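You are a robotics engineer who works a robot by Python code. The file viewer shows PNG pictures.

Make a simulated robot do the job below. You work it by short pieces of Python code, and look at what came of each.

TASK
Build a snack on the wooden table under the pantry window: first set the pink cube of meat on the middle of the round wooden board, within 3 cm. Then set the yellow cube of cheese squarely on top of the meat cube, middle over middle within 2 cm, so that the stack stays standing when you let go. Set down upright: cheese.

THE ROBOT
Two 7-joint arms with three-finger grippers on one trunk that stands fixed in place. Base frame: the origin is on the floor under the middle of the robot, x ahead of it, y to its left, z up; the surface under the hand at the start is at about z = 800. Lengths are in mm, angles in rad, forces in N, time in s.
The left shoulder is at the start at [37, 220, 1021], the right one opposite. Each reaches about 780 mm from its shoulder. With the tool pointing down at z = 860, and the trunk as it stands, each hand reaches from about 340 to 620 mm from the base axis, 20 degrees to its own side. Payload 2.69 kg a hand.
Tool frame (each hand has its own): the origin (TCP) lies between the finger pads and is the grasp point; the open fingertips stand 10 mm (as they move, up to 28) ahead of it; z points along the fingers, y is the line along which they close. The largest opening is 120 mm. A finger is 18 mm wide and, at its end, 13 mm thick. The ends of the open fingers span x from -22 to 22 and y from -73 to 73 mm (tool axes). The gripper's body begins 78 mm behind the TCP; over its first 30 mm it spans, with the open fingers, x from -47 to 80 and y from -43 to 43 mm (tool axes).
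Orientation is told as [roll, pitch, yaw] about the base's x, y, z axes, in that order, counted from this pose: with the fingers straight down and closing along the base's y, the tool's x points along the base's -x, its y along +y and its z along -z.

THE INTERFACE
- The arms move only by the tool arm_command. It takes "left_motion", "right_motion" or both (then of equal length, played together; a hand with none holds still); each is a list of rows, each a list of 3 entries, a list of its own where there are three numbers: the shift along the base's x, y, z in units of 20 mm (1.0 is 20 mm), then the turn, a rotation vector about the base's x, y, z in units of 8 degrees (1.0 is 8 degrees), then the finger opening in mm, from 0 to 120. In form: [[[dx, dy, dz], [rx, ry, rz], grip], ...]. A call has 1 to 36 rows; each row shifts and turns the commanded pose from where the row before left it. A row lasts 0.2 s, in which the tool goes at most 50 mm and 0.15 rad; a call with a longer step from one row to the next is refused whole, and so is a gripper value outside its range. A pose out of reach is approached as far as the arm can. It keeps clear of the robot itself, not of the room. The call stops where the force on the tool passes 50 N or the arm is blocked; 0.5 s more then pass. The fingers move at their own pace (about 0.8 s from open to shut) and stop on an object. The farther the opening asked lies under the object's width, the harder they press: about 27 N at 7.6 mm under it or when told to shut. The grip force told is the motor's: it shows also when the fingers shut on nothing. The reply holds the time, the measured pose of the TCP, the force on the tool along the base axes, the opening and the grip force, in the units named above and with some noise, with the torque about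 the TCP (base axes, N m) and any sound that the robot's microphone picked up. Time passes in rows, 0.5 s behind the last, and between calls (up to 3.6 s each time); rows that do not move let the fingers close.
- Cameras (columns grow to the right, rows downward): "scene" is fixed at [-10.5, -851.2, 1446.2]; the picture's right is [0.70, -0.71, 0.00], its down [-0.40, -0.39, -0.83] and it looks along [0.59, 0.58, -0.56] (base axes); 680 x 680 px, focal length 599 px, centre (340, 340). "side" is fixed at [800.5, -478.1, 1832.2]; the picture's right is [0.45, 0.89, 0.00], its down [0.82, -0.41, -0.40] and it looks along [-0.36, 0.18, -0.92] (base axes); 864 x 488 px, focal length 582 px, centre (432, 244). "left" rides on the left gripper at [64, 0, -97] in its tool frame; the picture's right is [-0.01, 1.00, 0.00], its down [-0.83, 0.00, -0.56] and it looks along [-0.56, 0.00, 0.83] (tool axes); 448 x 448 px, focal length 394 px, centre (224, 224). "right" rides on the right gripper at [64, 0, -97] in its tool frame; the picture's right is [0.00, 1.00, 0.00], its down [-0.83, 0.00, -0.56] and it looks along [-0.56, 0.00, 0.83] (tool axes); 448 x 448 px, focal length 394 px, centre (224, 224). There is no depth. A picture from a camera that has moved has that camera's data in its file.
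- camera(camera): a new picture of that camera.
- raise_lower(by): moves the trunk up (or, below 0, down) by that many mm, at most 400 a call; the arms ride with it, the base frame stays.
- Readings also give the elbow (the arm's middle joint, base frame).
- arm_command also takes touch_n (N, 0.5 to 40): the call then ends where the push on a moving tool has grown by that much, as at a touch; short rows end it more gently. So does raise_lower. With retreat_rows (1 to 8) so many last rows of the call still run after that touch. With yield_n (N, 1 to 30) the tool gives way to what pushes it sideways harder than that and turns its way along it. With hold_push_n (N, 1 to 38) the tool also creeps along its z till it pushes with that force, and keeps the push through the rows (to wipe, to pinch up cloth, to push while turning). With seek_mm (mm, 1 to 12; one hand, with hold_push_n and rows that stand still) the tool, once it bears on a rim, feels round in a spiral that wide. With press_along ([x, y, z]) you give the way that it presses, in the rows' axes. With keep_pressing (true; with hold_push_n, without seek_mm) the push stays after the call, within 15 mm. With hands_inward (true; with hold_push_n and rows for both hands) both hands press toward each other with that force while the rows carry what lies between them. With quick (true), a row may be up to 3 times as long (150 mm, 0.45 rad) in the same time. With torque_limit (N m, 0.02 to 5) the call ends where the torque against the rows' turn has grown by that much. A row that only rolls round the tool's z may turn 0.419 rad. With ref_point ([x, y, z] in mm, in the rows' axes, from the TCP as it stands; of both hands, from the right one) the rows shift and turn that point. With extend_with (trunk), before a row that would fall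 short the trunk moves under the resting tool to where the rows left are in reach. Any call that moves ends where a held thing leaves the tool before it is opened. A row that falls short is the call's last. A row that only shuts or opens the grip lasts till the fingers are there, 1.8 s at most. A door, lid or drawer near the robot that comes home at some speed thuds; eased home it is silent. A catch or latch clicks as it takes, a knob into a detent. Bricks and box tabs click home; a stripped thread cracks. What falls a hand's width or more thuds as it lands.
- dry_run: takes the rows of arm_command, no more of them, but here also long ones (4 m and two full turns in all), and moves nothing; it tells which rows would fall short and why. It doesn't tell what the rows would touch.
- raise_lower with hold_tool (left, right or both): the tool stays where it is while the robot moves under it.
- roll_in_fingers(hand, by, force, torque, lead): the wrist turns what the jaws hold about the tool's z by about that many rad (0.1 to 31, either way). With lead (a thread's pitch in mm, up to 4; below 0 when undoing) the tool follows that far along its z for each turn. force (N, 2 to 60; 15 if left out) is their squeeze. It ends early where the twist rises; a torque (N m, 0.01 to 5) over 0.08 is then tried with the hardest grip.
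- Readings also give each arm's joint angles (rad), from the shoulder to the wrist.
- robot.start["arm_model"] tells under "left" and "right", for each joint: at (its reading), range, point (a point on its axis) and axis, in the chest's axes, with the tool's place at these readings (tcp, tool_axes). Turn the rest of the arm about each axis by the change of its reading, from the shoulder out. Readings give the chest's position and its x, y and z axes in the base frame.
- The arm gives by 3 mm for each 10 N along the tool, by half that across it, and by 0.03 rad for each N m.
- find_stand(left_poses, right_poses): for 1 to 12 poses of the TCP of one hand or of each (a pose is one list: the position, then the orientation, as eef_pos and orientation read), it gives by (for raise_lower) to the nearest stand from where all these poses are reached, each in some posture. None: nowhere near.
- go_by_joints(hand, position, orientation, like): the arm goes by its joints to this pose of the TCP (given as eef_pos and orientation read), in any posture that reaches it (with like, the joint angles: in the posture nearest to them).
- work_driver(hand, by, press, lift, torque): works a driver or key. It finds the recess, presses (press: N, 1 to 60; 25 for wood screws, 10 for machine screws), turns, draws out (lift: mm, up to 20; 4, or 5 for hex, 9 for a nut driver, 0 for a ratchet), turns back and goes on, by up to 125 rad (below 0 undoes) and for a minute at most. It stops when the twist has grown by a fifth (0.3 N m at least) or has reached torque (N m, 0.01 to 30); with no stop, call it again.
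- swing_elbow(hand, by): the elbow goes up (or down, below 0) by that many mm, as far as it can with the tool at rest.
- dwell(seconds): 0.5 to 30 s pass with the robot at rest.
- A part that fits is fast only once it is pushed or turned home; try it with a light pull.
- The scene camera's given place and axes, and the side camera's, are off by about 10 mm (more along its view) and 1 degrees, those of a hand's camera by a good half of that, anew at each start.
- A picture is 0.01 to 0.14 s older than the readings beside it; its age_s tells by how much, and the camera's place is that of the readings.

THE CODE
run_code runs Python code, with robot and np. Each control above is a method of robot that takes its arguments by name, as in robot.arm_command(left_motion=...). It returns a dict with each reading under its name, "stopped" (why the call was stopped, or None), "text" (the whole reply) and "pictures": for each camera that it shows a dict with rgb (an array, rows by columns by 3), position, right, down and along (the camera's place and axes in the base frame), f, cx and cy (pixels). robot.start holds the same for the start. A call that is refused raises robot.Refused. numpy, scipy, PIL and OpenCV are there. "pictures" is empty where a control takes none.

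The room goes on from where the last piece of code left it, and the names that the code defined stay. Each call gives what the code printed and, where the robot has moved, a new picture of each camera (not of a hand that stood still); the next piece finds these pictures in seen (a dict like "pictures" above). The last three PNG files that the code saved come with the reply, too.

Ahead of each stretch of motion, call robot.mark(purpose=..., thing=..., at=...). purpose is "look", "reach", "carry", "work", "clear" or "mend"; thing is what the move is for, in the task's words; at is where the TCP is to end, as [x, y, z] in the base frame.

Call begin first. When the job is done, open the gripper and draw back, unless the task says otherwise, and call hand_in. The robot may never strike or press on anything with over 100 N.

Request:
begin()

```text
The code runs in /workdir/runs/start0.
clock: 0.0
left_eef_pos: [281.1, -27.1, 1099.4]
left_orientation: [-0.001, 0.0, 0.002]
left_contact_force: [-0.2, 0.4, -0.6]
left_wrist_torque: [-0.03, 0.0, 0.02]
left_width: 120.0
left_grasp_force: 0.0
left_joint angles: [2.96, 0.106, 1.374, 1.445, -0.545, -1.67, 1.283]
left_elbow: [188.8, 223.1, 1269.4]
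right_eef_pos: [357.3, -434.3, 1093.1]
right_orientation: [-0.002, 0.0, 0.0]
right_contact_force: [-0.2, 0.0, -0.2]
right_wrist_torque: [-0.01, -0.02, 0.0]
right_width: 120.0
right_grasp_force: 0.0
right_joint angles: [2.96, -0.08, -1.1, 1.278, 0.508, -1.656, -0.977]
right_elbow: [198.8, -222.1, 1266.6]
trunk travel left (down, up): [-387.0, 51.0]
chest position: [19.4, 0.8, 1028.1]
chest axes: [[0.9392, 0.0, -0.3434], [0.0, 1.0, 0.0], [0.3434, 0.0, 0.9392]]
at 0 s; pictures: scene, right, left, side
```

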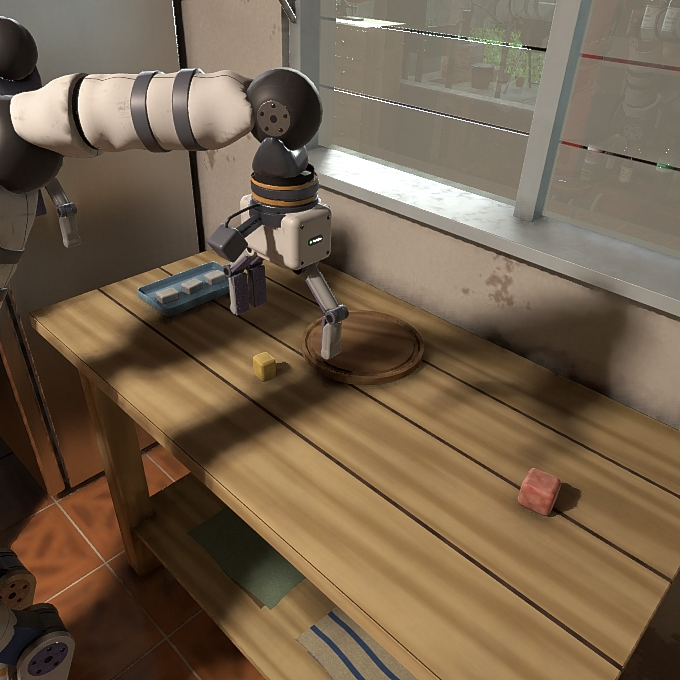

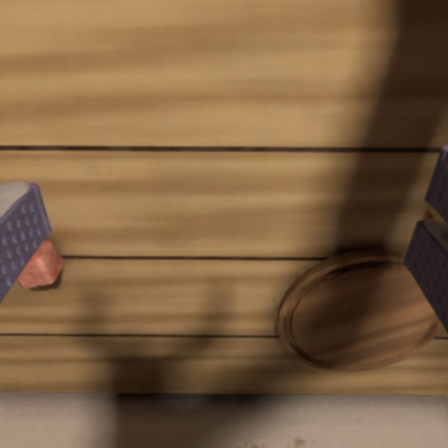

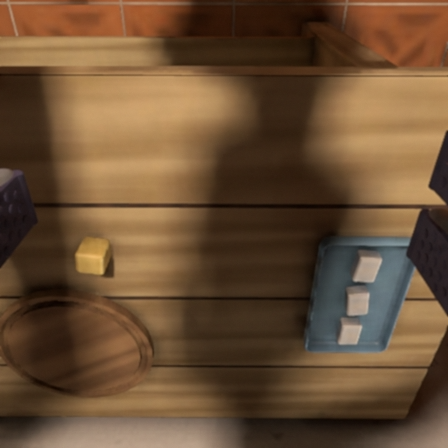

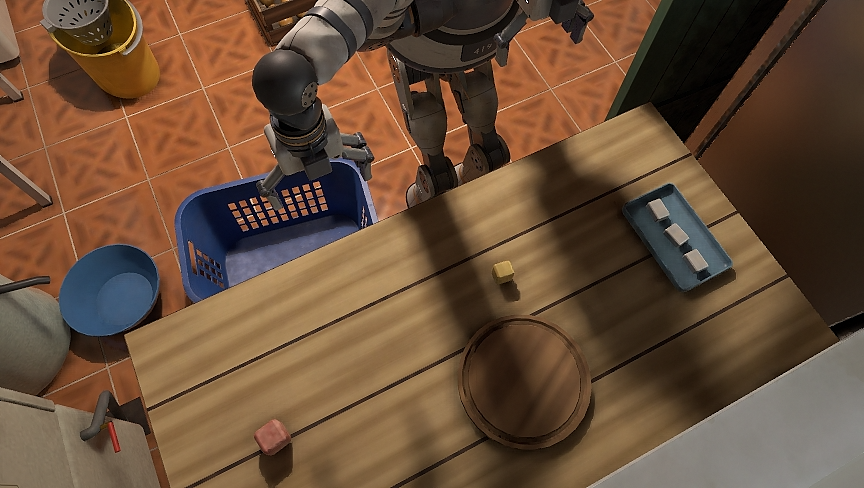

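```python
from PIL import Image
import cv2
S=robot.start
print(S.keys())
P=S['pictures']
for k,p in P.items():
    print(k,{a:(b if a!='rgb' else b.shape) for a,b in p.items()})
    Image.fromarray(p['rgb']).save(f'start_{k}.png')
print(S['arm_model'])
def crop(p,cx,cy,r,z):
    im=Image.fromarray(p['rgb']).crop((cx-r,cy-r,cx+r,cy+r)).resize((2*r*z,2*r*z),Image.BICUBIC)
    return im
def sheet(ims,name):
    W=sum(i.width for i in ims);H=max(i.height for i in ims)
    o=Image.new('RGB',(W,H));x=0
    for i in ims:o.paste(i,(x,0));x+=i.width
    o.save(name)
sheet([crop(P['scene'],540,490,35,10),crop(P['side'],272,438,35,10)],'meat.png')
sheet([crop(P['scene'],264,366,25,10),crop(P['side'],503,272,25,10),crop(P['left'],93,256,25,10)],'cheese.png')
sheet([crop(P['scene'],363,347,75,5),crop(P['side'],525,382,75,5)],'board.png')
```

```text
dict_keys(['stopped', 'text', 'clock', 'left_eef_pos', 'left_orientation', 'left_contact_force', 'left_wrist_torque', 'left_width', 'left_grasp_force', 'left_joint angles', 'left_elbow', 'right_eef_pos', 'right_orientation', 'right_contact_force', 'right_wrist_torque', 'right_width', 'right_grasp_force', 'right_joint angles', 'right_elbow', 'trunk travel left (down, up)', 'chest position', 'chest axes', 'pictures', 'arm_model'])
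scene {'position': array([ -10.5, -851.2, 1446.2]), 'right': array([ 0.6994, -0.7148,  0.    ]), 'down': array([-0.3998, -0.3912, -0.8289]), 'along': array([ 0.5925,  0.5797, -0.5593]), 'f': 599.2, 'cx': 340.0, 'cy': 340.0, 'age_s': 0.091, 'rgb': (680, 680, 3)}
right {'position': array([ 292.8, -435.2, 1191.3]), 'right': array([-3.4e-03,  1.0e+00, -9.0e-04]), 'down': array([0.8306, 0.0034, 0.5568]), 'along': array([ 0.5568,  0.0011, -0.8306]), 'f': 394.3, 'cx': 224.0, 'cy': 224.0, 'age_s': 0.042, 'rgb': (448, 448, 3)}
left {'position': array([ 216.6,  -26.7, 1198. ]), 'right': array([ 2.9e-03,  1.0e+00, -6.0e-04]), 'down': array([ 0.8309, -0.002 ,  0.5564]), 'along': array([ 0.5564, -0.0021, -0.8309]), 'f': 394.3, 'cx': 224.0, 'cy': 224.0, 'age_s': 0.049, 'rgb': (448, 448, 3)}
side {'position': array([ 800.5, -478.1, 1832.2]), 'right': array([0.4466, 0.8947, 0.    ]), 'down': array([ 0.8201, -0.4094, -0.3999]), 'along': array([-0.3578,  0.1786, -0.9166]), 'f': 582.3, 'cx': 432.0, 'cy': 244.0, 'age_s': 0.1, 'rgb': (488, 864, 3)}
{'left': {'at': [2.96008, 0.10716, 1.37445, 1.44426, -0.54507, -1.66958, 1.28299], 'range': [[-1.15192, 2.96706], [-0.40143, 2.56563], [-2.56563, 2.56563], [0.03491, 2.51327], [-2.86234, 2.86234], [-2.00713, 2.00713], [-3.00197, 3.00197]], 'point': [[20.0, 154.2, 0.0], [20.0, 220.2, 0.0], [35.7, 229.6, 85.4], [78.3, 223.8, 286.7], [102.5, 148.2, 330.3], [144.9, -26.1, 365.2], [163.8, -26.2, 313.6]], 'axis': [[0.0, -1.0, 0.0], [-0.9836, 0.0, 0.1806], [-0.1796, -0.107, -0.9779], [0.9609, 0.194, -0.1977], [-0.2318, 0.9539, -0.1908], [-0.9002, -0.2847, -0.3295], [-0.3439, 0.0008, 0.939]], 'slides': [False, False, False, False, False, False, False], 'tcp': [220.7, -26.3, 158.2], 'tool_axes': [[-0.939, -0.0009, -0.3439], [-0.0006, 1.0, -0.0011], [0.3439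, -0.0008, -0.939]]}, 'right': {'at': [2.96008, -0.08098, -1.09938, 1.27758, 0.50702, -1.65702, -0.97808], 'range': [[-1.15192, 2.96706], [-0.40143, 2.56563], [-2.56563, 2.56563], [0.03491, 2.51327], [-2.86234, 2.86234], [-2.00713, 2.00713], [-3.00197, 3.00197]], 'point': [[20.0, -154.2, 0.0], [20.0, -220.2, 0.0], [35.7, -213.2, 85.6], [85.4, -221.8, 285.2], [128.9, -283.5, 335.3], [218.8, -434.6, 385.1], [237.8, -434.6, 333.5]], 'axis': [[0.0, -1.0, 0.0], [0.9836, 0.0, -0.1806], [0.18, 0.0808, 0.9803], [0.8696, 0.4527, -0.197], [0.4921, -0.8267, 0.2727], [-0.7793, -0.558, -0.2851], [0.344, -0.0007, -0.939]], 'slides': [False, False, False, False, False, False, False], 'tcp': [294.7, -434.7, 178.2], 'tool_axes': [[-0.939, 0.0007, -0.344], [0.0009, 1.0, -0.0004], [0.344, -0.0007, -0.939]]}}
at 0 s; pictures: meat.png, cheese.png, board.png
```

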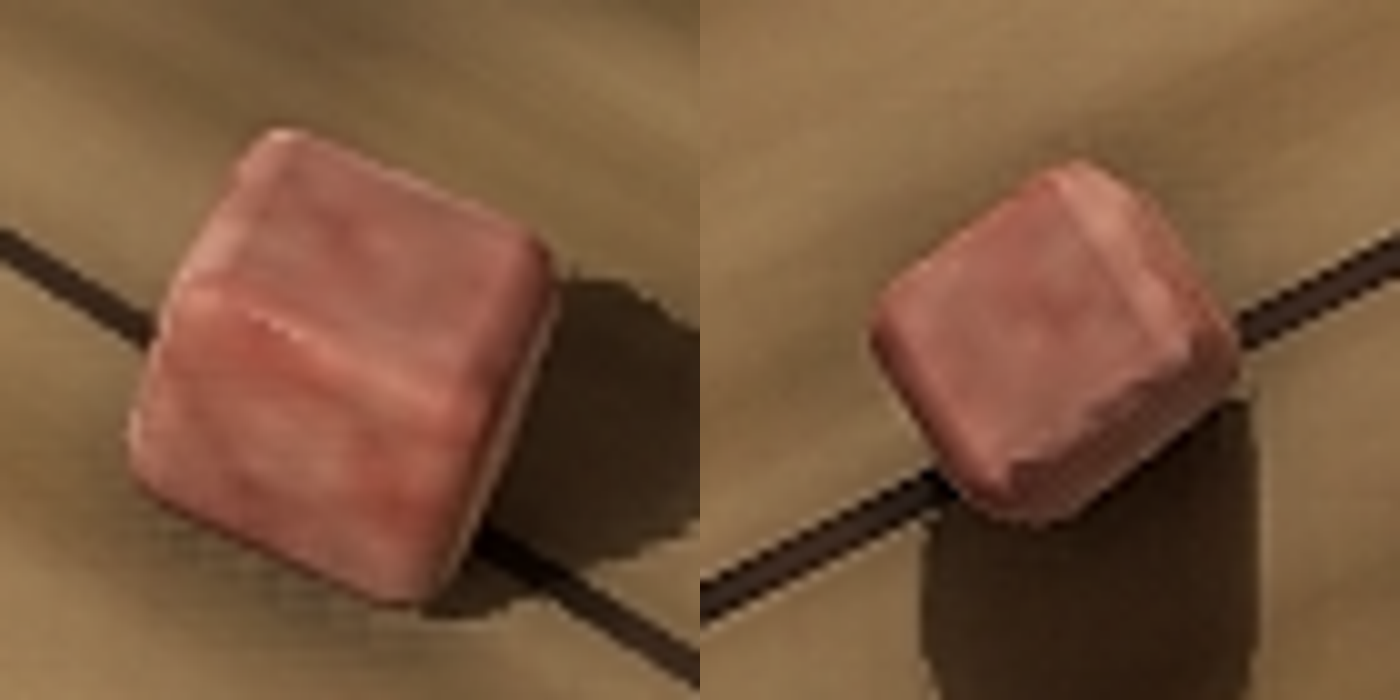

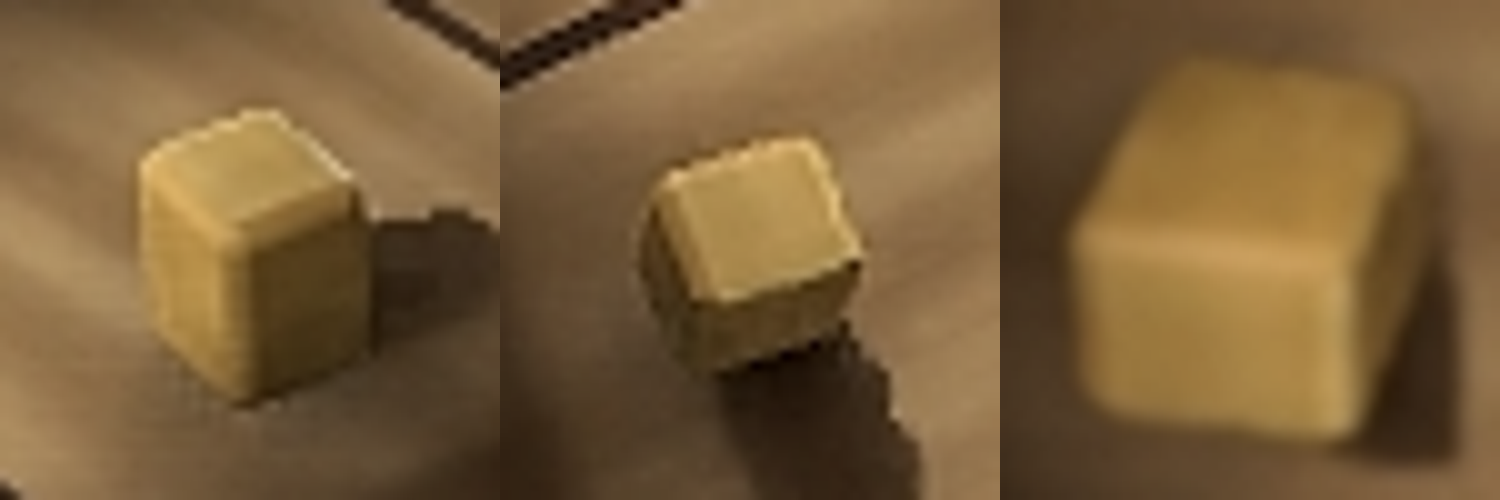

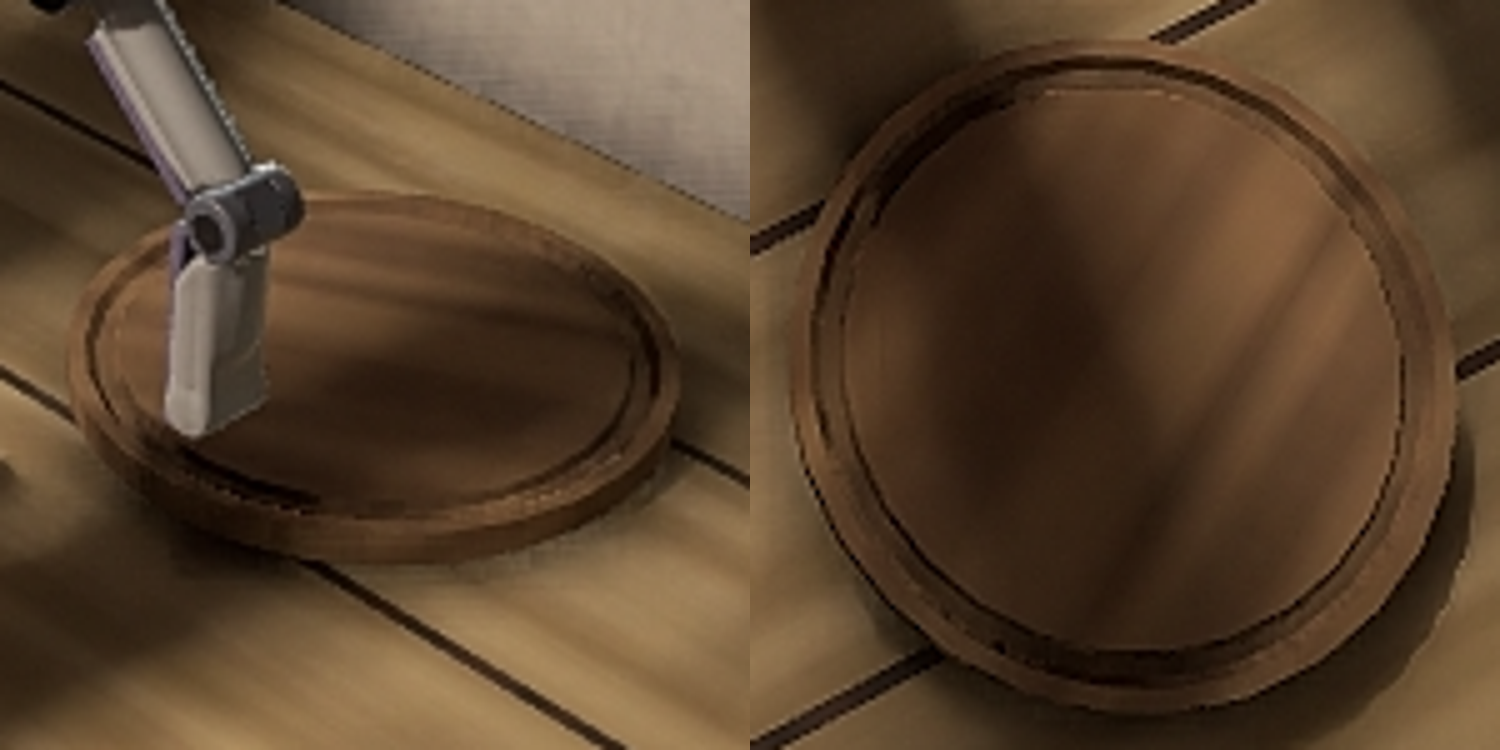

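```python
def ray(p,u,v):
    d=p['along']+p['right']*(u-p['cx'])/p['f']+p['down']*(v-p['cy'])/p['f']
    return np.array(p['position'],float),d/np.linalg.norm(d)
def onz(p,u,v,z):
    o,d=ray(p,u,v);return o+d*(z-o[2])/d[2]
def proj(p,X):
    X=np.asarray(X,float)-p['position'];z=X@p['along']
    return np.stack([p['cx']+p['f']*(X@p['right'])/z,p['cy']+p['f']*(X@p['down'])/z],-1)
def tri(obs):
    A=np.zeros((3,3));b=np.zeros(3)
    for p,u,v in obs:
        o,d=ray(p,u,v);M=np.eye(3)-np.outer(d,d);A+=M;b+=M@o
    X=np.linalg.solve(A,b)
    return X,[np.round(proj(p,X)-[u,v],1) for p,u,v in obs]
np.set_printoptions(precision=2,suppress=True)
print('meat top',tri([(P['scene'],505+36,455+26.5),(P['side'],237+33,403+33)]))
print('cheese top',tri([(P['scene'],239+24.8,341+17.2),(P['side'],478+26,247+22),(P['left'],68+25,231+15.5)]))
print('board',tri([(P['scene'],288+75,272+70),(P['side'],450+74.5,307+74.5),(P['left'],76,345),(P['right'],361,315)]))
for k,u,v in [('scene',363,342),('side',524.5,381.5),('left',76,345),('right',361,315)]:
    print(k,onz(P[k],u,v,815))
# table corners
print(tri([(P['scene'],31,315),(P['side'],650,103)]))
sheet([Image.fromarray(P['left']['rgb']).resize((896,896),Image.BICUBIC),Image.fromarray(P['right']['rgb']).resize((896,896),Image.BICUBIC)],'hands.png')
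Image.fromarray(P['scene']['rgb']).resize((1360,1360),Image.BICUBIC).save('sc.png')
Image.fromarray(P['side']['rgb']).resize((1728,976),Image.BICUBIC).save('sd.png')
```

```text
meat top (array([ 593.16, -661.49,  831.13]), [array([10.6,  1.9]), array([ 6.1, -6.6])])
cheese top (array([ 502.48, -178.47,  831.58]), [array([5.7, 5.6]), array([ 1. , -7.1]), array([2.9, 6.4])])
board (array([ 695.27, -244.28,  810.83]), [array([8.8, 1.8]), array([ 0.5, -7.7]), array([3.3, 1.4]), array([ 1.6, -1.2])])
scene [ 683.53 -232.48  815.  ]
side [ 706.73 -252.68  815.  ]
left [ 686.86 -246.11  815.  ]
right [ 693.16 -248.05  815.  ]
(array([298.36, 306.27, 802.67]), [array([7.2, 3.8]), array([ 2.1, -7. ])])
at 0 s; pictures: hands.png, sc.png, sd.png
```

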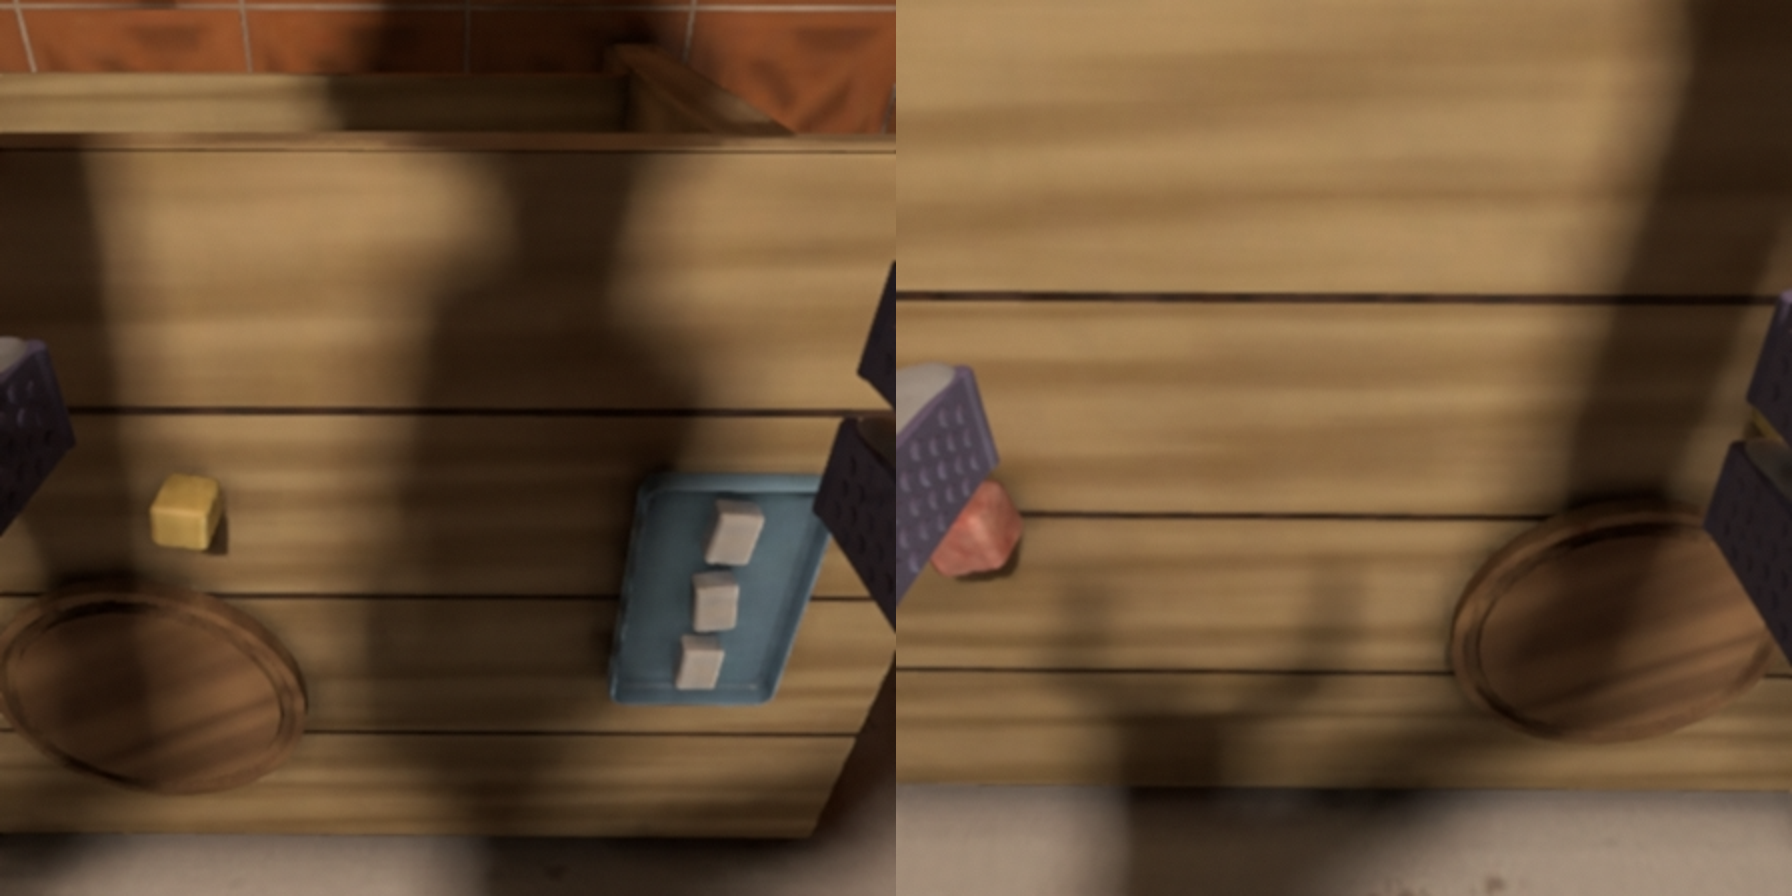

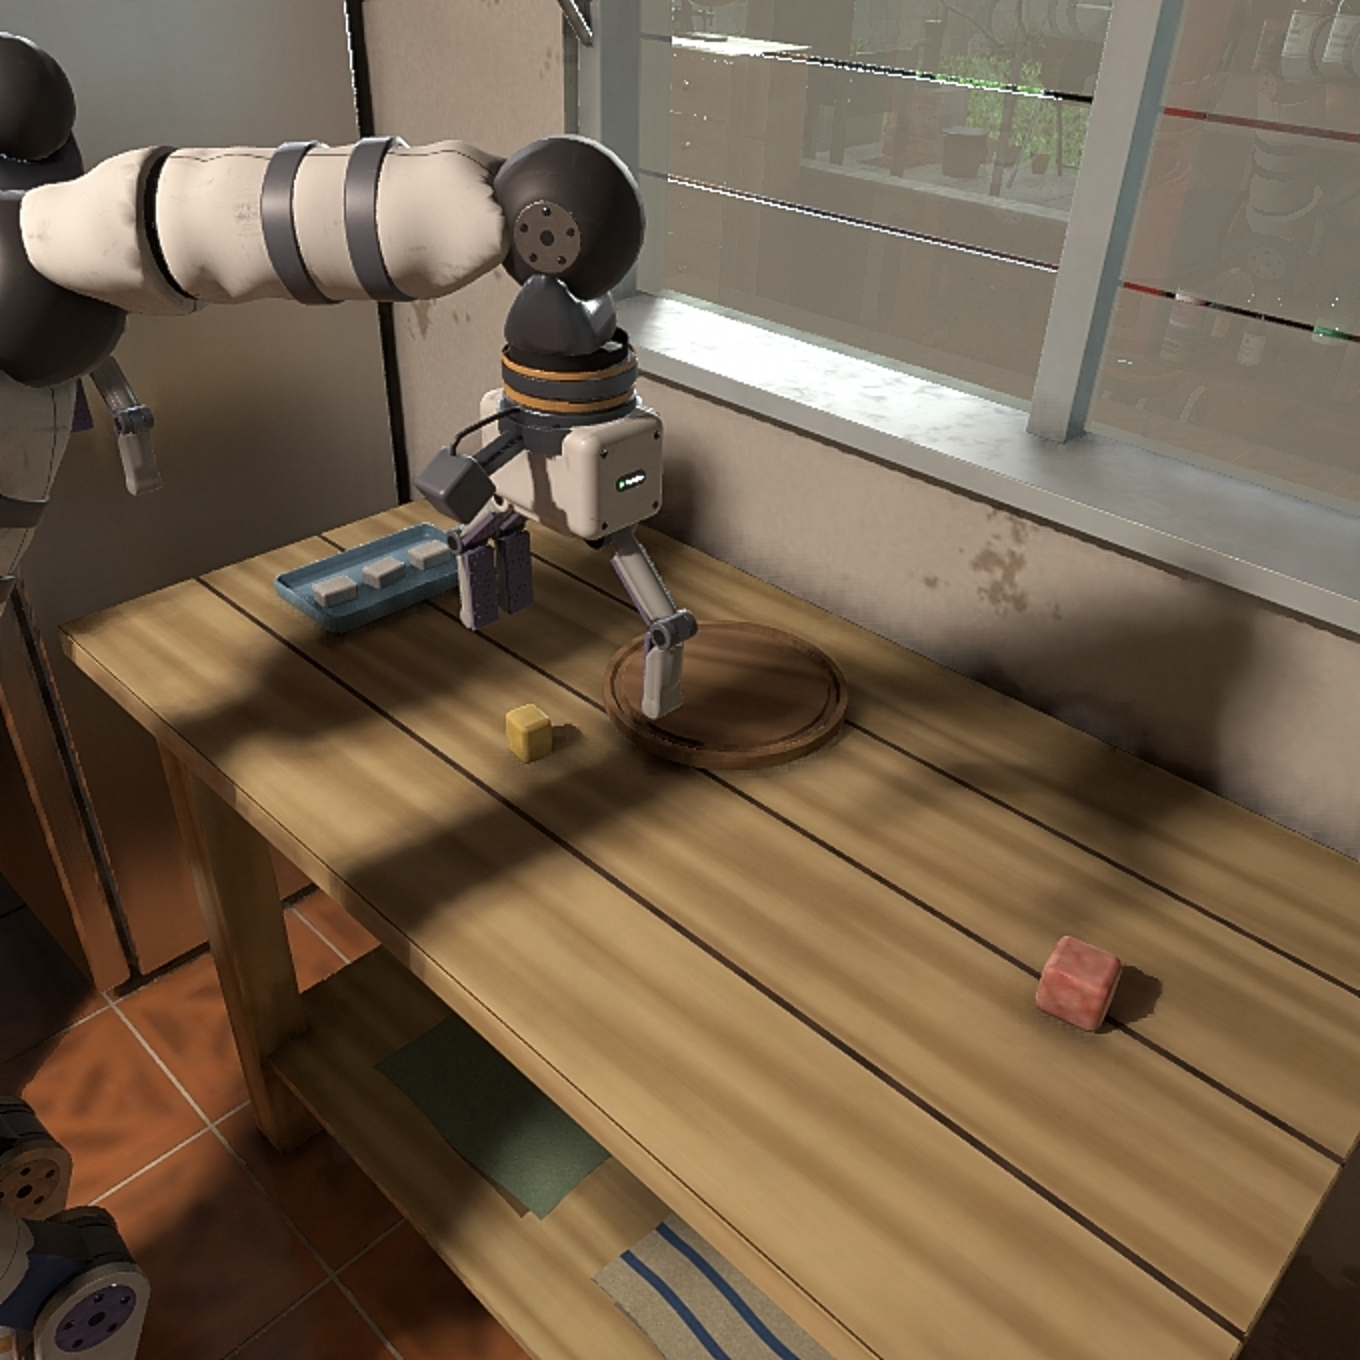

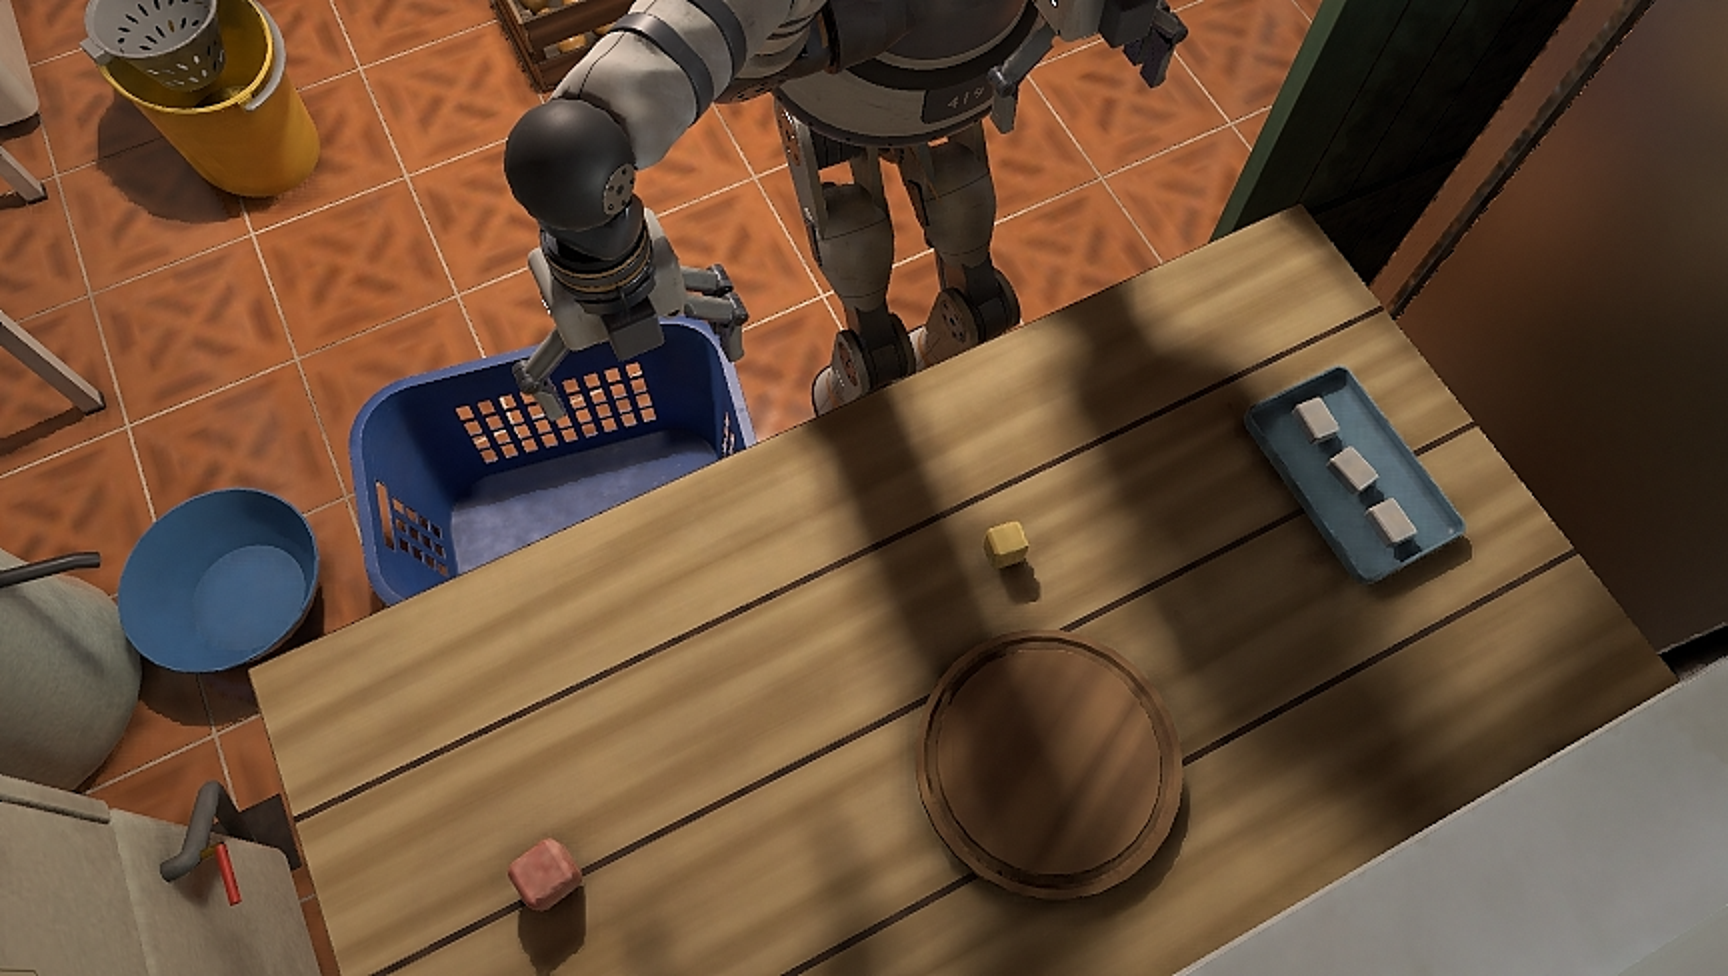

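```python
from scipy.optimize import least_squares
from scipy.spatial.transform import Rotation as Rot
from scipy.ndimage import map_coordinates, gaussian_filter
def gray(p): return p['rgb'].astype(float).mean(2)
def darkline(p,a,b,n=10,w=4):
    g=gray(p);a=np.array(a,float);b=np.array(b,float);t=(b-a)/np.linalg.norm(b-a);nn=np.array([-t[1],t[0]])
    out=[]
    s=np.arange(-w,w+.01,.25)
    for f in np.linspace(0,1,n):
        c=a+(b-a)*f
        prof=np.mean([map_coordinates(g,[(c[1]+k*t[1]+s*nn[1])-.5,(c[0]+k*t[0]+s*nn[0])-.5],order=1) for k in range(-2,3)],0)
        bg=np.linspace(prof[:3].mean(),prof[-3:].mean(),len(s));d=np.clip(bg-prof,0,None);d=np.clip(d-0.4*d.max(),0,None)
        out.append(c+nn*(d@s)/d.sum())
    return np.array(out)
L={}
L['scene',0]=darkline(P['scene'],(105,294),(615,662))
L['scene',1]=np.vstack([darkline(P['scene'],(358,389),(510,482),5),darkline(P['scene'],(575,522),(665,578),4)])
L['scene',2]=darkline(P['scene'],(432,364),(672,493),6)
L['side',0]=darkline(P['side'],(155,407),(685,157))
L['side',1]=np.vstack([darkline(P['side'],(298,431),(455,353),5),darkline(P['side'],(545,308),(640,261),4)])
L['side',2]=np.vstack([darkline(P['side'],(402,482),(475,444),3),darkline(P['side'],(600,377),(780,280),5)])
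L['left',0]=darkline(P['left'],(45,205),(415,206))
L['left',1]=darkline(P['left'],(115,298),(300,299),6)
L['left',2]=darkline(P['left'],(155,366),(420,367),6)
L['right',0]=darkline(P['right'],(8,148),(430,150))
L['right',1]=darkline(P['right'],(70,257),(315,259),6)
L['right',2]=darkline(P['right'],(8,334),(270,337),6)
# point features (pixel-corner convention)
PT={'c0':[('scene',31,314.5),('side',651,103)],
    's1l':[('scene',98.5,289),('side',691,154.5)],
    's2l':[('scene',160,267.5),('side',737.5,211.5)],
    's3l':[('left',427.5,367.5),('side',787.5,276)],
    's1r':[('scene',622.5,668),('side',148,410)]}
FR={'meat':[('scene',541,481.5),('side',270,436)],
    'cheese':[('scene',263.8,358.2),('side',504,269),('left',93,246.8)],
    'w1':[('scene',167,293.5),('side',658,208.5),('left',368,262.5)],
    'w2':[('scene',191.5,284),('side',677,233.5),('left',357.5,296)],
    'w3':[('scene',214.5,275),('side',696.5,260),('left',351,326)]}
# inner edge of board groove
def cc(pts,x0,y0,z,off=0): return np.array([((u-off)/z+x0,v/z+y0) for u,v in pts])
B={'side':cc([(1110,92),(1402,370),(1130,650),(845,350),(925,545),(1335,560),(1335,195),(925,160)],450,307,5,750),
   'scene':cc([(633,370),(570,465),(300,497),(200,462)],288,272,5)}
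BO={'side':cc([(1110,40),(790,370),(1455,380),(1365,160),(885,125)],450,307,5,750),
    'scene':cc([(67,350),(680,375),(370,190),(560,228),(130,248),(370,520)],288,272,5)}
names=['scene','side','left','right']
def adj(p,x):
    R=Rot.from_rotvec(x[3:6]).as_matrix()
    q=dict(p);q['position']=p['position']+x[:3]
    for a in('right','down','along'):q[a]=R@p[a]
    return q
def res(x):
    C={k:adj(P[k],x[6*i:6*i+6]) for i,k in enumerate(names)}
    r=[]
    for i,k in enumerate(names):
        s=1 if i<2 else .55
        r+=list(x[6*i:6*i+3]/(7*s))+list(x[6*i+3:6*i+6]/(0.011*s))
    zt,th,x0,dx=x[24:28];r.append((zt-800)/5)
    for (k,j),pts in L.items():
        a=proj(C[k],[x0+j*dx+th*-500,-500,zt]);b=proj(C[k],[x0+j*dx,0,zt]);t=(b-a)/np.linalg.norm(b-a)
        r+=list(((pts-a)@[-t[1],t[0]])/0.5)
    for n,o in PT.items():
        X,_=tri([(C[k],u,v) for k,u,v in o]);X=np.mean([onz(C[k],u,v,zt) for k,u,v in o],0)
        for k,u,v in o:r+=list((proj(C[k],X)-[u,v])/1.)
    for n,o in FR.items():
        X,_=tri([(C[k],u,v) for k,u,v in o])
        for k,u,v in o:r+=list((proj(C[k],X)-[u,v])/1.)
    bx,by,bz,ri,ro=x[28:33]
    for D,rr in((B,ri),(BO,ro)):
        for k,pts in D.items():
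            for u,v in pts:r.append((np.linalg.norm(onz(C[k],u,v,bz)[:2]-[bx,by])-rr)/1.5)
    return np.array(r)
x0=np.zeros(33);x0[24:]=[800,0,440,150,690,-245,815,100,120]
sol=least_squares(res,x0,x_scale=np.array(([5]*3+[.01]*3)*4+[5,.01,5,5,5,5,5,5,5]),loss='soft_l1')
x=sol.x;print(sol.cost,len(sol.fun));print(x[:24].reshape(4,6)*[1,1,1,57.3,57.3,57.3]);print(x[24:])
C={k:adj(P[k],x[6*i:6*i+6]) for i,k in enumerate(names)}
ADJ={k:x[6*i:6*i+6] for i,k in enumerate(names)}
for n,o in FR.items():print(n,tri([(C[k],u,v) for k,u,v in o]))
print(np.sqrt(np.diag(np.linalg.inv(sol.jac.T@sol.jac)))[24:])
```

```text
49.43700251691399 192
[[ 1.97 -0.04  1.86 -1.31 -1.19 -0.43]
 [-2.22 -2.21 -2.3   0.19 -0.29 -0.1 ]
 [ 2.71  0.66 -0.54 -0.29  0.06  0.28]
 [-2.59 -0.    1.88 -0.32 -0.3   0.07]]
[ 798.13   -0.    460.32  150.39  706.27 -249.41  815.73   96.39  114.62]
meat (array([ 603.34, -668.99,  840.91]), [array([0.9, 0.2]), array([ 0.5, -0.5])])
cheese (array([ 514.43, -184.02,  826.91]), [array([-2.4,  5.4]), array([-0.3, -1.3]), array([0.5, 9.5])])
w1 (array([537.12, 152.44, 813.83]), [array([-1. ,  1.6]), array([ 0.4, -0.4]), array([-0.6,  2.9])])
w2 (array([597.62, 152.67, 812.79]), [array([-1. ,  1.9]), array([-0.3, -0. ]), array([0.7, 3.8])])
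w3 (array([658.98, 154.93, 810.82]), [array([-1.1,  2.1]), array([ 0.2, -0.1]), array([0.2, 3.8])])
[3.81 0.   3.69 0.92 4.18 4.08 4.01 0.85 1.  ]
at 0 s; pictures: none, as the robot has not moved
```

```python
FR['cheese'][2]=('left',89.7,264.5)
FR['w1'][2]=('left',366.5,269.5);FR['w2'][2]=('left',357.5,304);FR['w3'][2]=('left',349.5,334)
sol=least_squares(res,x0,x_scale=np.array(([5]*3+[.01]*3)*4+[5,.01,5,5,5,5,5,5,5]),loss='soft_l1')
x=sol.x;print(sol.cost,len(sol.fun));print(x[:24].reshape(4,6)*[1,1,1,57.3,57.3,57.3]);print(x[24:])
C={k:adj(P[k],x[6*i:6*i+6]) for i,k in enumerate(names)}
ADJ={k:x[6*i:6*i+6] for i,k in enumerate(names)}
for n,o in FR.items():print(n,tri([(C[k],u,v) for k,u,v in o]))
zt=x[24]
# silhouettes
SIL={'meat':{'scene':cc([(283,128),(400,175),(530,232),(558,280),(510,440),(445,585),(400,605),(270,548),(140,485),(128,440),(170,295),(215,215),(255,145)],505,455,10),
 'side':cc([(1075,160),(1120,185),(1190,275),(1240,350),(1220,405),(1140,465),(1045,524),(985,510),(925,440),(868,335),(885,285),(965,228)],237,403,10,700)},
 'cheese':{'scene':cc([(260,108),(310,140),(360,190),(372,280),(368,355),(310,385),(245,405),(195,368),(152,320),(142,240),(142,160),(200,128)],239,341,10),
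 'side':cc([(800,136),(835,185),(863,255),(845,320),(780,352),(715,374),(670,325),(640,250),(660,180),(730,152)],478,247,10,500),
 'left':cc([(1190,60),(1300,68),(1400,88),(1435,230),(1400,340),(1345,438),(1220,428),(1100,412),(1075,320),(1072,230),(1125,140)],68,231,10,1000)}}
from scipy.spatial import ConvexHull
sph=np.array([[np.cos(a)*np.cos(b),np.sin(a)*np.cos(b),np.sin(b)] for a in np.linspace(0,np.pi/2,4) for b in np.linspace(0,np.pi/2,4)])
def cubepts(cx,cy,z0,yaw,a,b,h,r=4):
    pts=[]
    for sx in(-1,1):
        for sy in(-1,1):
            for sz in(-1,1):
                s=np.array([sx,sy,sz]);pts.append(s*(np.array([a,b,h])/2-r)+sph*s*r)
    pts=np.vstack(pts)@Rot.from_euler('z',yaw).as_matrix().T
    return pts+[cx,cy,z0+h/2]
def silres(pts3,cam,obs):
    h=ConvexHull(proj(cam,pts3));return (obs@h.equations[:,:2].T+h.equations[:,2]).max(1)
for n,g in(('meat',[603,-669,0.15,42,42,42]),('cheese',[512,-186,-0.1,30,30,38]))[:]:
    f=lambda q:np.concatenate([silres(cubepts(q[0],q[1],zt,*q[2:6]),C[k],o+q[6+2*i:8+2*i]) for i,(k,o) in enumerate(SIL[n].items())]+[q[6:]*0.3])
    s=least_squares(f,g+[0,0]*len(SIL[n]));print(n,s.x,np.degrees(s.x[2]),s.cost)
# window sill
for u,v in[(1180,972),(1725,655)]:
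    print([onz(C['side'],u/2,v/2,z) for z in(950,1000,1050)])
for u,v in[(640,350),(1358,595)]:
    print([onz(C['scene'],u/2,v/2,z) for z in(950,1000,1050)])
print(onz(C['scene'],500,345,zt),onz(C['right'],224,394,zt))
```

```text
20.41460210122267 192
[[ 1.63 -0.07  1.23 -1.25 -1.25 -0.44]
 [-1.53 -1.35 -1.71  0.18 -0.26 -0.12]
 [ 2.62  0.43 -0.99 -0.29 -0.02  0.28]
 [-2.67 -0.    2.22 -0.32 -0.32  0.06]]
[ 798.56   -0.    460.48  150.43  706.56 -248.81  816.45   96.41  114.65]
meat (array([ 603.38, -668.44,  841.17]), [array([0.8, 0.1]), array([ 0.5, -0.5])])
cheese (array([ 519.24, -186.34,  837.52]), [array([0.4, 0.4]), array([ 0.1, -0.5]), array([0.1, 0.4])])
w1 (array([538.84, 149.39, 819.59]), [array([ 0.2, -0.1]), array([ 0.2, -0.2]), array([-0.2, -0.3])])
w2 (array([599.32, 150.11, 819.3 ]), [array([ 0. , -0.1]), array([-0.1,  0. ]), array([ 0.1, -0.1])])
w3 (array([660.04, 150.82, 818.47]), [array([0.1, 0.1]), array([-0.1, -0.1]), array([0.2, 0.2])])
meat [ 604.45 -669.27    0.18   41.01   43.19   40.52   -0.18    1.37    1.02
    0.22] 10.051220766764262 1.369696571869781
cheese [ 519.7  -186.86   -0.13   28.86   33.61   39.37    0.38    0.85   -0.26
   -0.02    0.06   -0.68] -7.459963875782441 1.382506296144923
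[array([ 888.27, -272.31,  950.  ]), array([ 883.2 , -284.08, 1000.  ]), array([ 878.13, -295.84, 1050.  ])]
[array([886.04, 231.66, 950.  ]), array([ 881.1 ,  191.27, 1000.  ]), array([ 876.15,  150.89, 1050.  ])]
[array([1029.41,  197.23,  950.  ]), array([ 925.05,   91.83, 1000.  ]), array([ 820.68,  -13.56, 1050.  ])]
[array([1051.76, -661.17,  950.  ]), array([ 945.14, -680.27, 1000.  ]), array([ 838.53, -699.38, 1050.  ])]
[ 912.06 -423.75  798.56] [ 909.48 -435.05  798.56]
at 0 s; pictures: none, as the robot has not moved
```

```python
def show(r):
    print(r['text'] if isinstance(r,dict) and 'text' in r else r)
for pitch in (0,-0.2,-0.35,-0.5):
    poses=[[604,-669,822,0,pitch,0.175],[604,-669,920,0,pitch,0.175],[707,-249,840,0,pitch,0.0],[707,-249,960,0,pitch,0.0],[520,-187,822,0,pitch,-0.13],[520,-187,920,0,pitch,-0.13]]
    print(pitch);show(robot.find_stand(right_poses=poses))
    for p in poses: print('  ',p,end=' ');show(robot.find_stand(right_poses=[p]))
```

```text
0
by: None
   [604, -669, 822, 0, 0, 0.175] by: None
   [604, -669, 920, 0, 0, 0.175] by: None
   [707, -249, 840, 0, 0, 0.0] by: None
   [707, -249, 960, 0, 0, 0.0] by: None
   [520, -187, 822, 0, 0, -0.13] by: -100.0
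   [520, -187, 920, 0, 0, -0.13] by: 0.0
-0.2
by: None
   [604, -669, 822, 0, -0.2, 0.175] by: None
   [604, -669, 920, 0, -0.2, 0.175] by: None
   [707, -249, 840, 0, -0.2, 0.0] by: None
   [707, -249, 960, 0, -0.2, 0.0] by: None
   [520, -187, 822, 0, -0.2, -0.13] by: 0.0
   [520, -187, 920, 0, -0.2, -0.13] by: 0.0
-0.35
by: None
   [604, -669, 822, 0, -0.35, 0.175] by: None
   [604, -669, 920, 0, -0.35, 0.175] by: None
   [707, -249, 840, 0, -0.35, 0.0] by: None
   [707, -249, 960, 0, -0.35, 0.0] by: None
   [520, -187, 822, 0, -0.35, -0.13] by: 0.0
   [520, -187, 920, 0, -0.35, -0.13] by: 0.0
-0.5
by: None
   [604, -669, 822, 0, -0.5, 0.175] by: None
   [604, -669, 920, 0, -0.5, 0.175] by: None
   [707, -249, 840, 0, -0.5, 0.0] by: None
   [707, -249, 960, 0, -0.5, 0.0] by: None
   [520, -187, 822, 0, -0.5, -0.13] by: 0.0
   [520, -187, 920, 0, -0.5, -0.13] by: 0.0
at 0 s; pictures: scene, side
```

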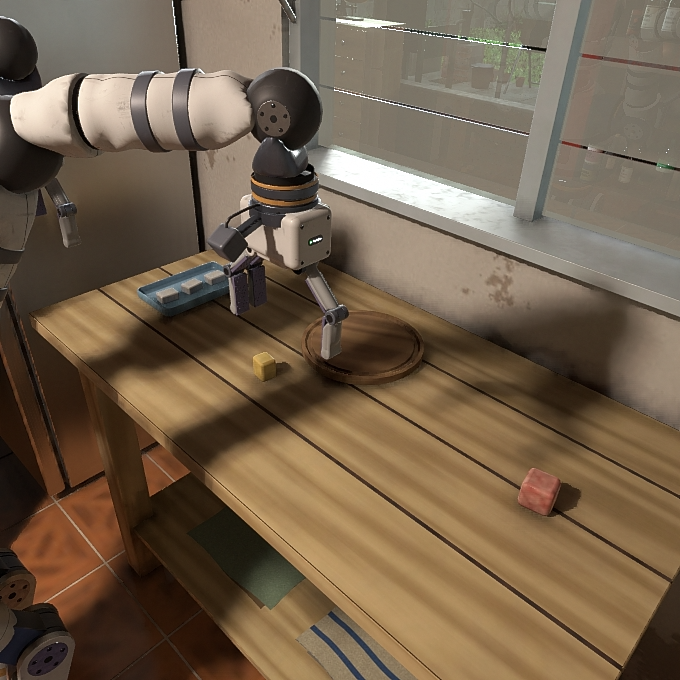

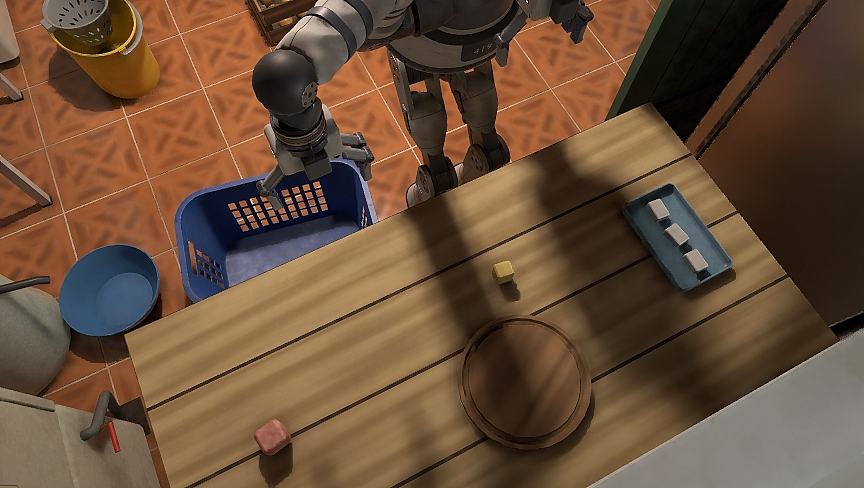

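```python
R0=np.diag([-1.,1,-1])
def Rm(psi,phi,roll=0):  # approach azimuth, tilt from vertical (deg)
    return (Rot.from_euler('z',psi,degrees=True)*Rot.from_euler('y',-phi,degrees=True)*Rot.from_euler('z',roll,degrees=True))
def rpy(R): return list(R.as_euler('xyz'))
import time
def fs(poses,hand='right'):
    r=robot.find_stand(**{hand+'_poses':[[float(v) for v in list(p)+rpy(R)] for p,R in poses]});return r['by']
t=time.time()
print('meat')
for psi in(10,0,-10,-20,-38,-55,-62,-70,-80):
    print(psi,[fs([([604,-669,822],Rm(psi,phi))]) for phi in(40,50,55,60,65,70,80)])
print('board')
for z in(840,880,930):
    print(z,[fs([([707,-249,z],Rm(0,phi))]) for phi in(30,35,40,45,50,55,60,70)])
print(time.time()-t)
```

```text
meat
10 [None, None, None, None, None, None, None]
0 [None, None, None, None, None, None, None]
-10 [None, None, None, None, None, -200.0, -200.0]
-20 [None, None, None, -100.0, -100.0, -200.0, -200.0]
-38 [None, None, -100.0, -100.0, -100.0, -200.0, -200.0]
-55 [None, None, -100.0, -100.0, -200.0, -200.0, -200.0]
-62 [None, None, None, -100.0, -200.0, -200.0, -200.0]
-70 [None, None, None, None, -200.0, -200.0, -300.0]
-80 [None, None, None, None, None, None, None]
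board
840 [None, -100.0, -100.0, -100.0, -100.0, -100.0, -100.0, -100.0]
880 [None, None, -100.0, -100.0, -100.0, -100.0, -100.0, -100.0]
930 [None, None, 0.0, 0.0, 0.0, -100.0, -100.0, -100.0]
4.492593765258789
at 0 s; pictures: scene, side
```

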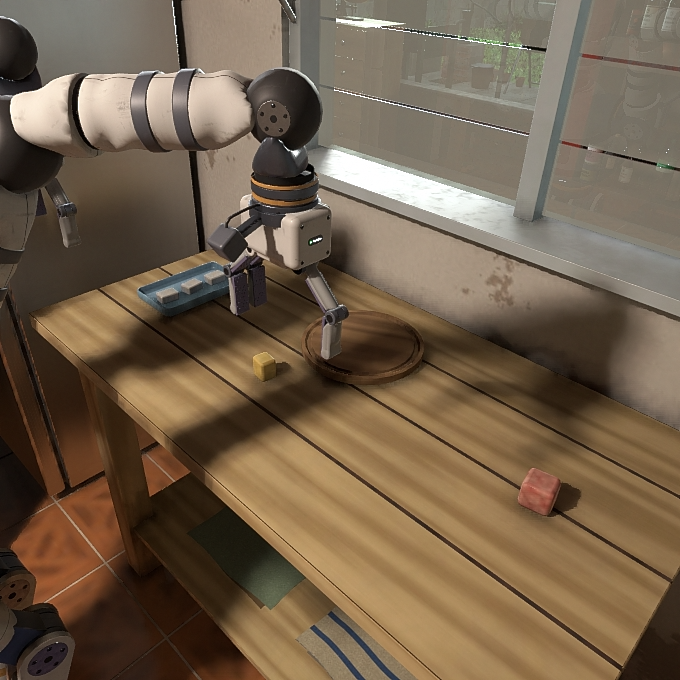

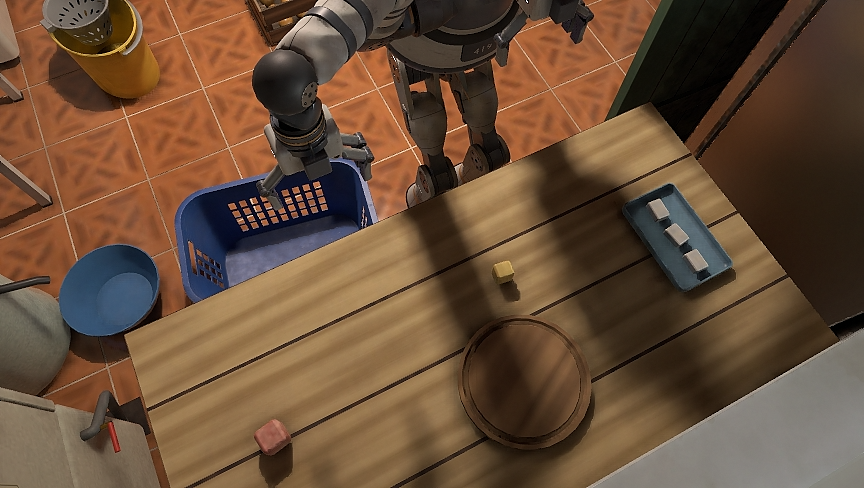

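```python
AM=S['arm_model']['right']
pts=np.array(AM['point']);print('upper',np.linalg.norm(pts[3]-pts[1]),'fore',np.linalg.norm(pts[5]-pts[3]),'hand',np.linalg.norm(np.array(AM['tcp'])-pts[5]))
for zw in(1150,1080,1020,970,920,870,820,770,720,660):
    R=Rm(0,80,170);zax=R.apply([0,0,-1])
    lo,hi=500,680;b=None
    for i in range(7):
        m=(lo+hi)/2;r=fs([(np.array([m,-220,zw])+220.4*zax,R)])
        if r is None:hi=m
        else:lo=m;b=r
    print(zw,lo,b)
sheet([crop(P['scene'],280,260,110,4),crop(P['side'],315,140,90,5)],'grip.png')
```

```text
upper 292.6068351901575 fore 270.29504249985797 hand 220.38246300465926
1150 554.84375 0.0
1080 570.3125 -100.0
1020 585.78125 -100.0
970 594.21875 -100.0
920 604.0625 -200.0
870 619.53125 -300.0
820 632.1875 -300.0
770 640.625 -300.0
720 643.4375 -300.0
660 642.03125 -300.0
at 0 s; pictures: scene, side, grip.png
```

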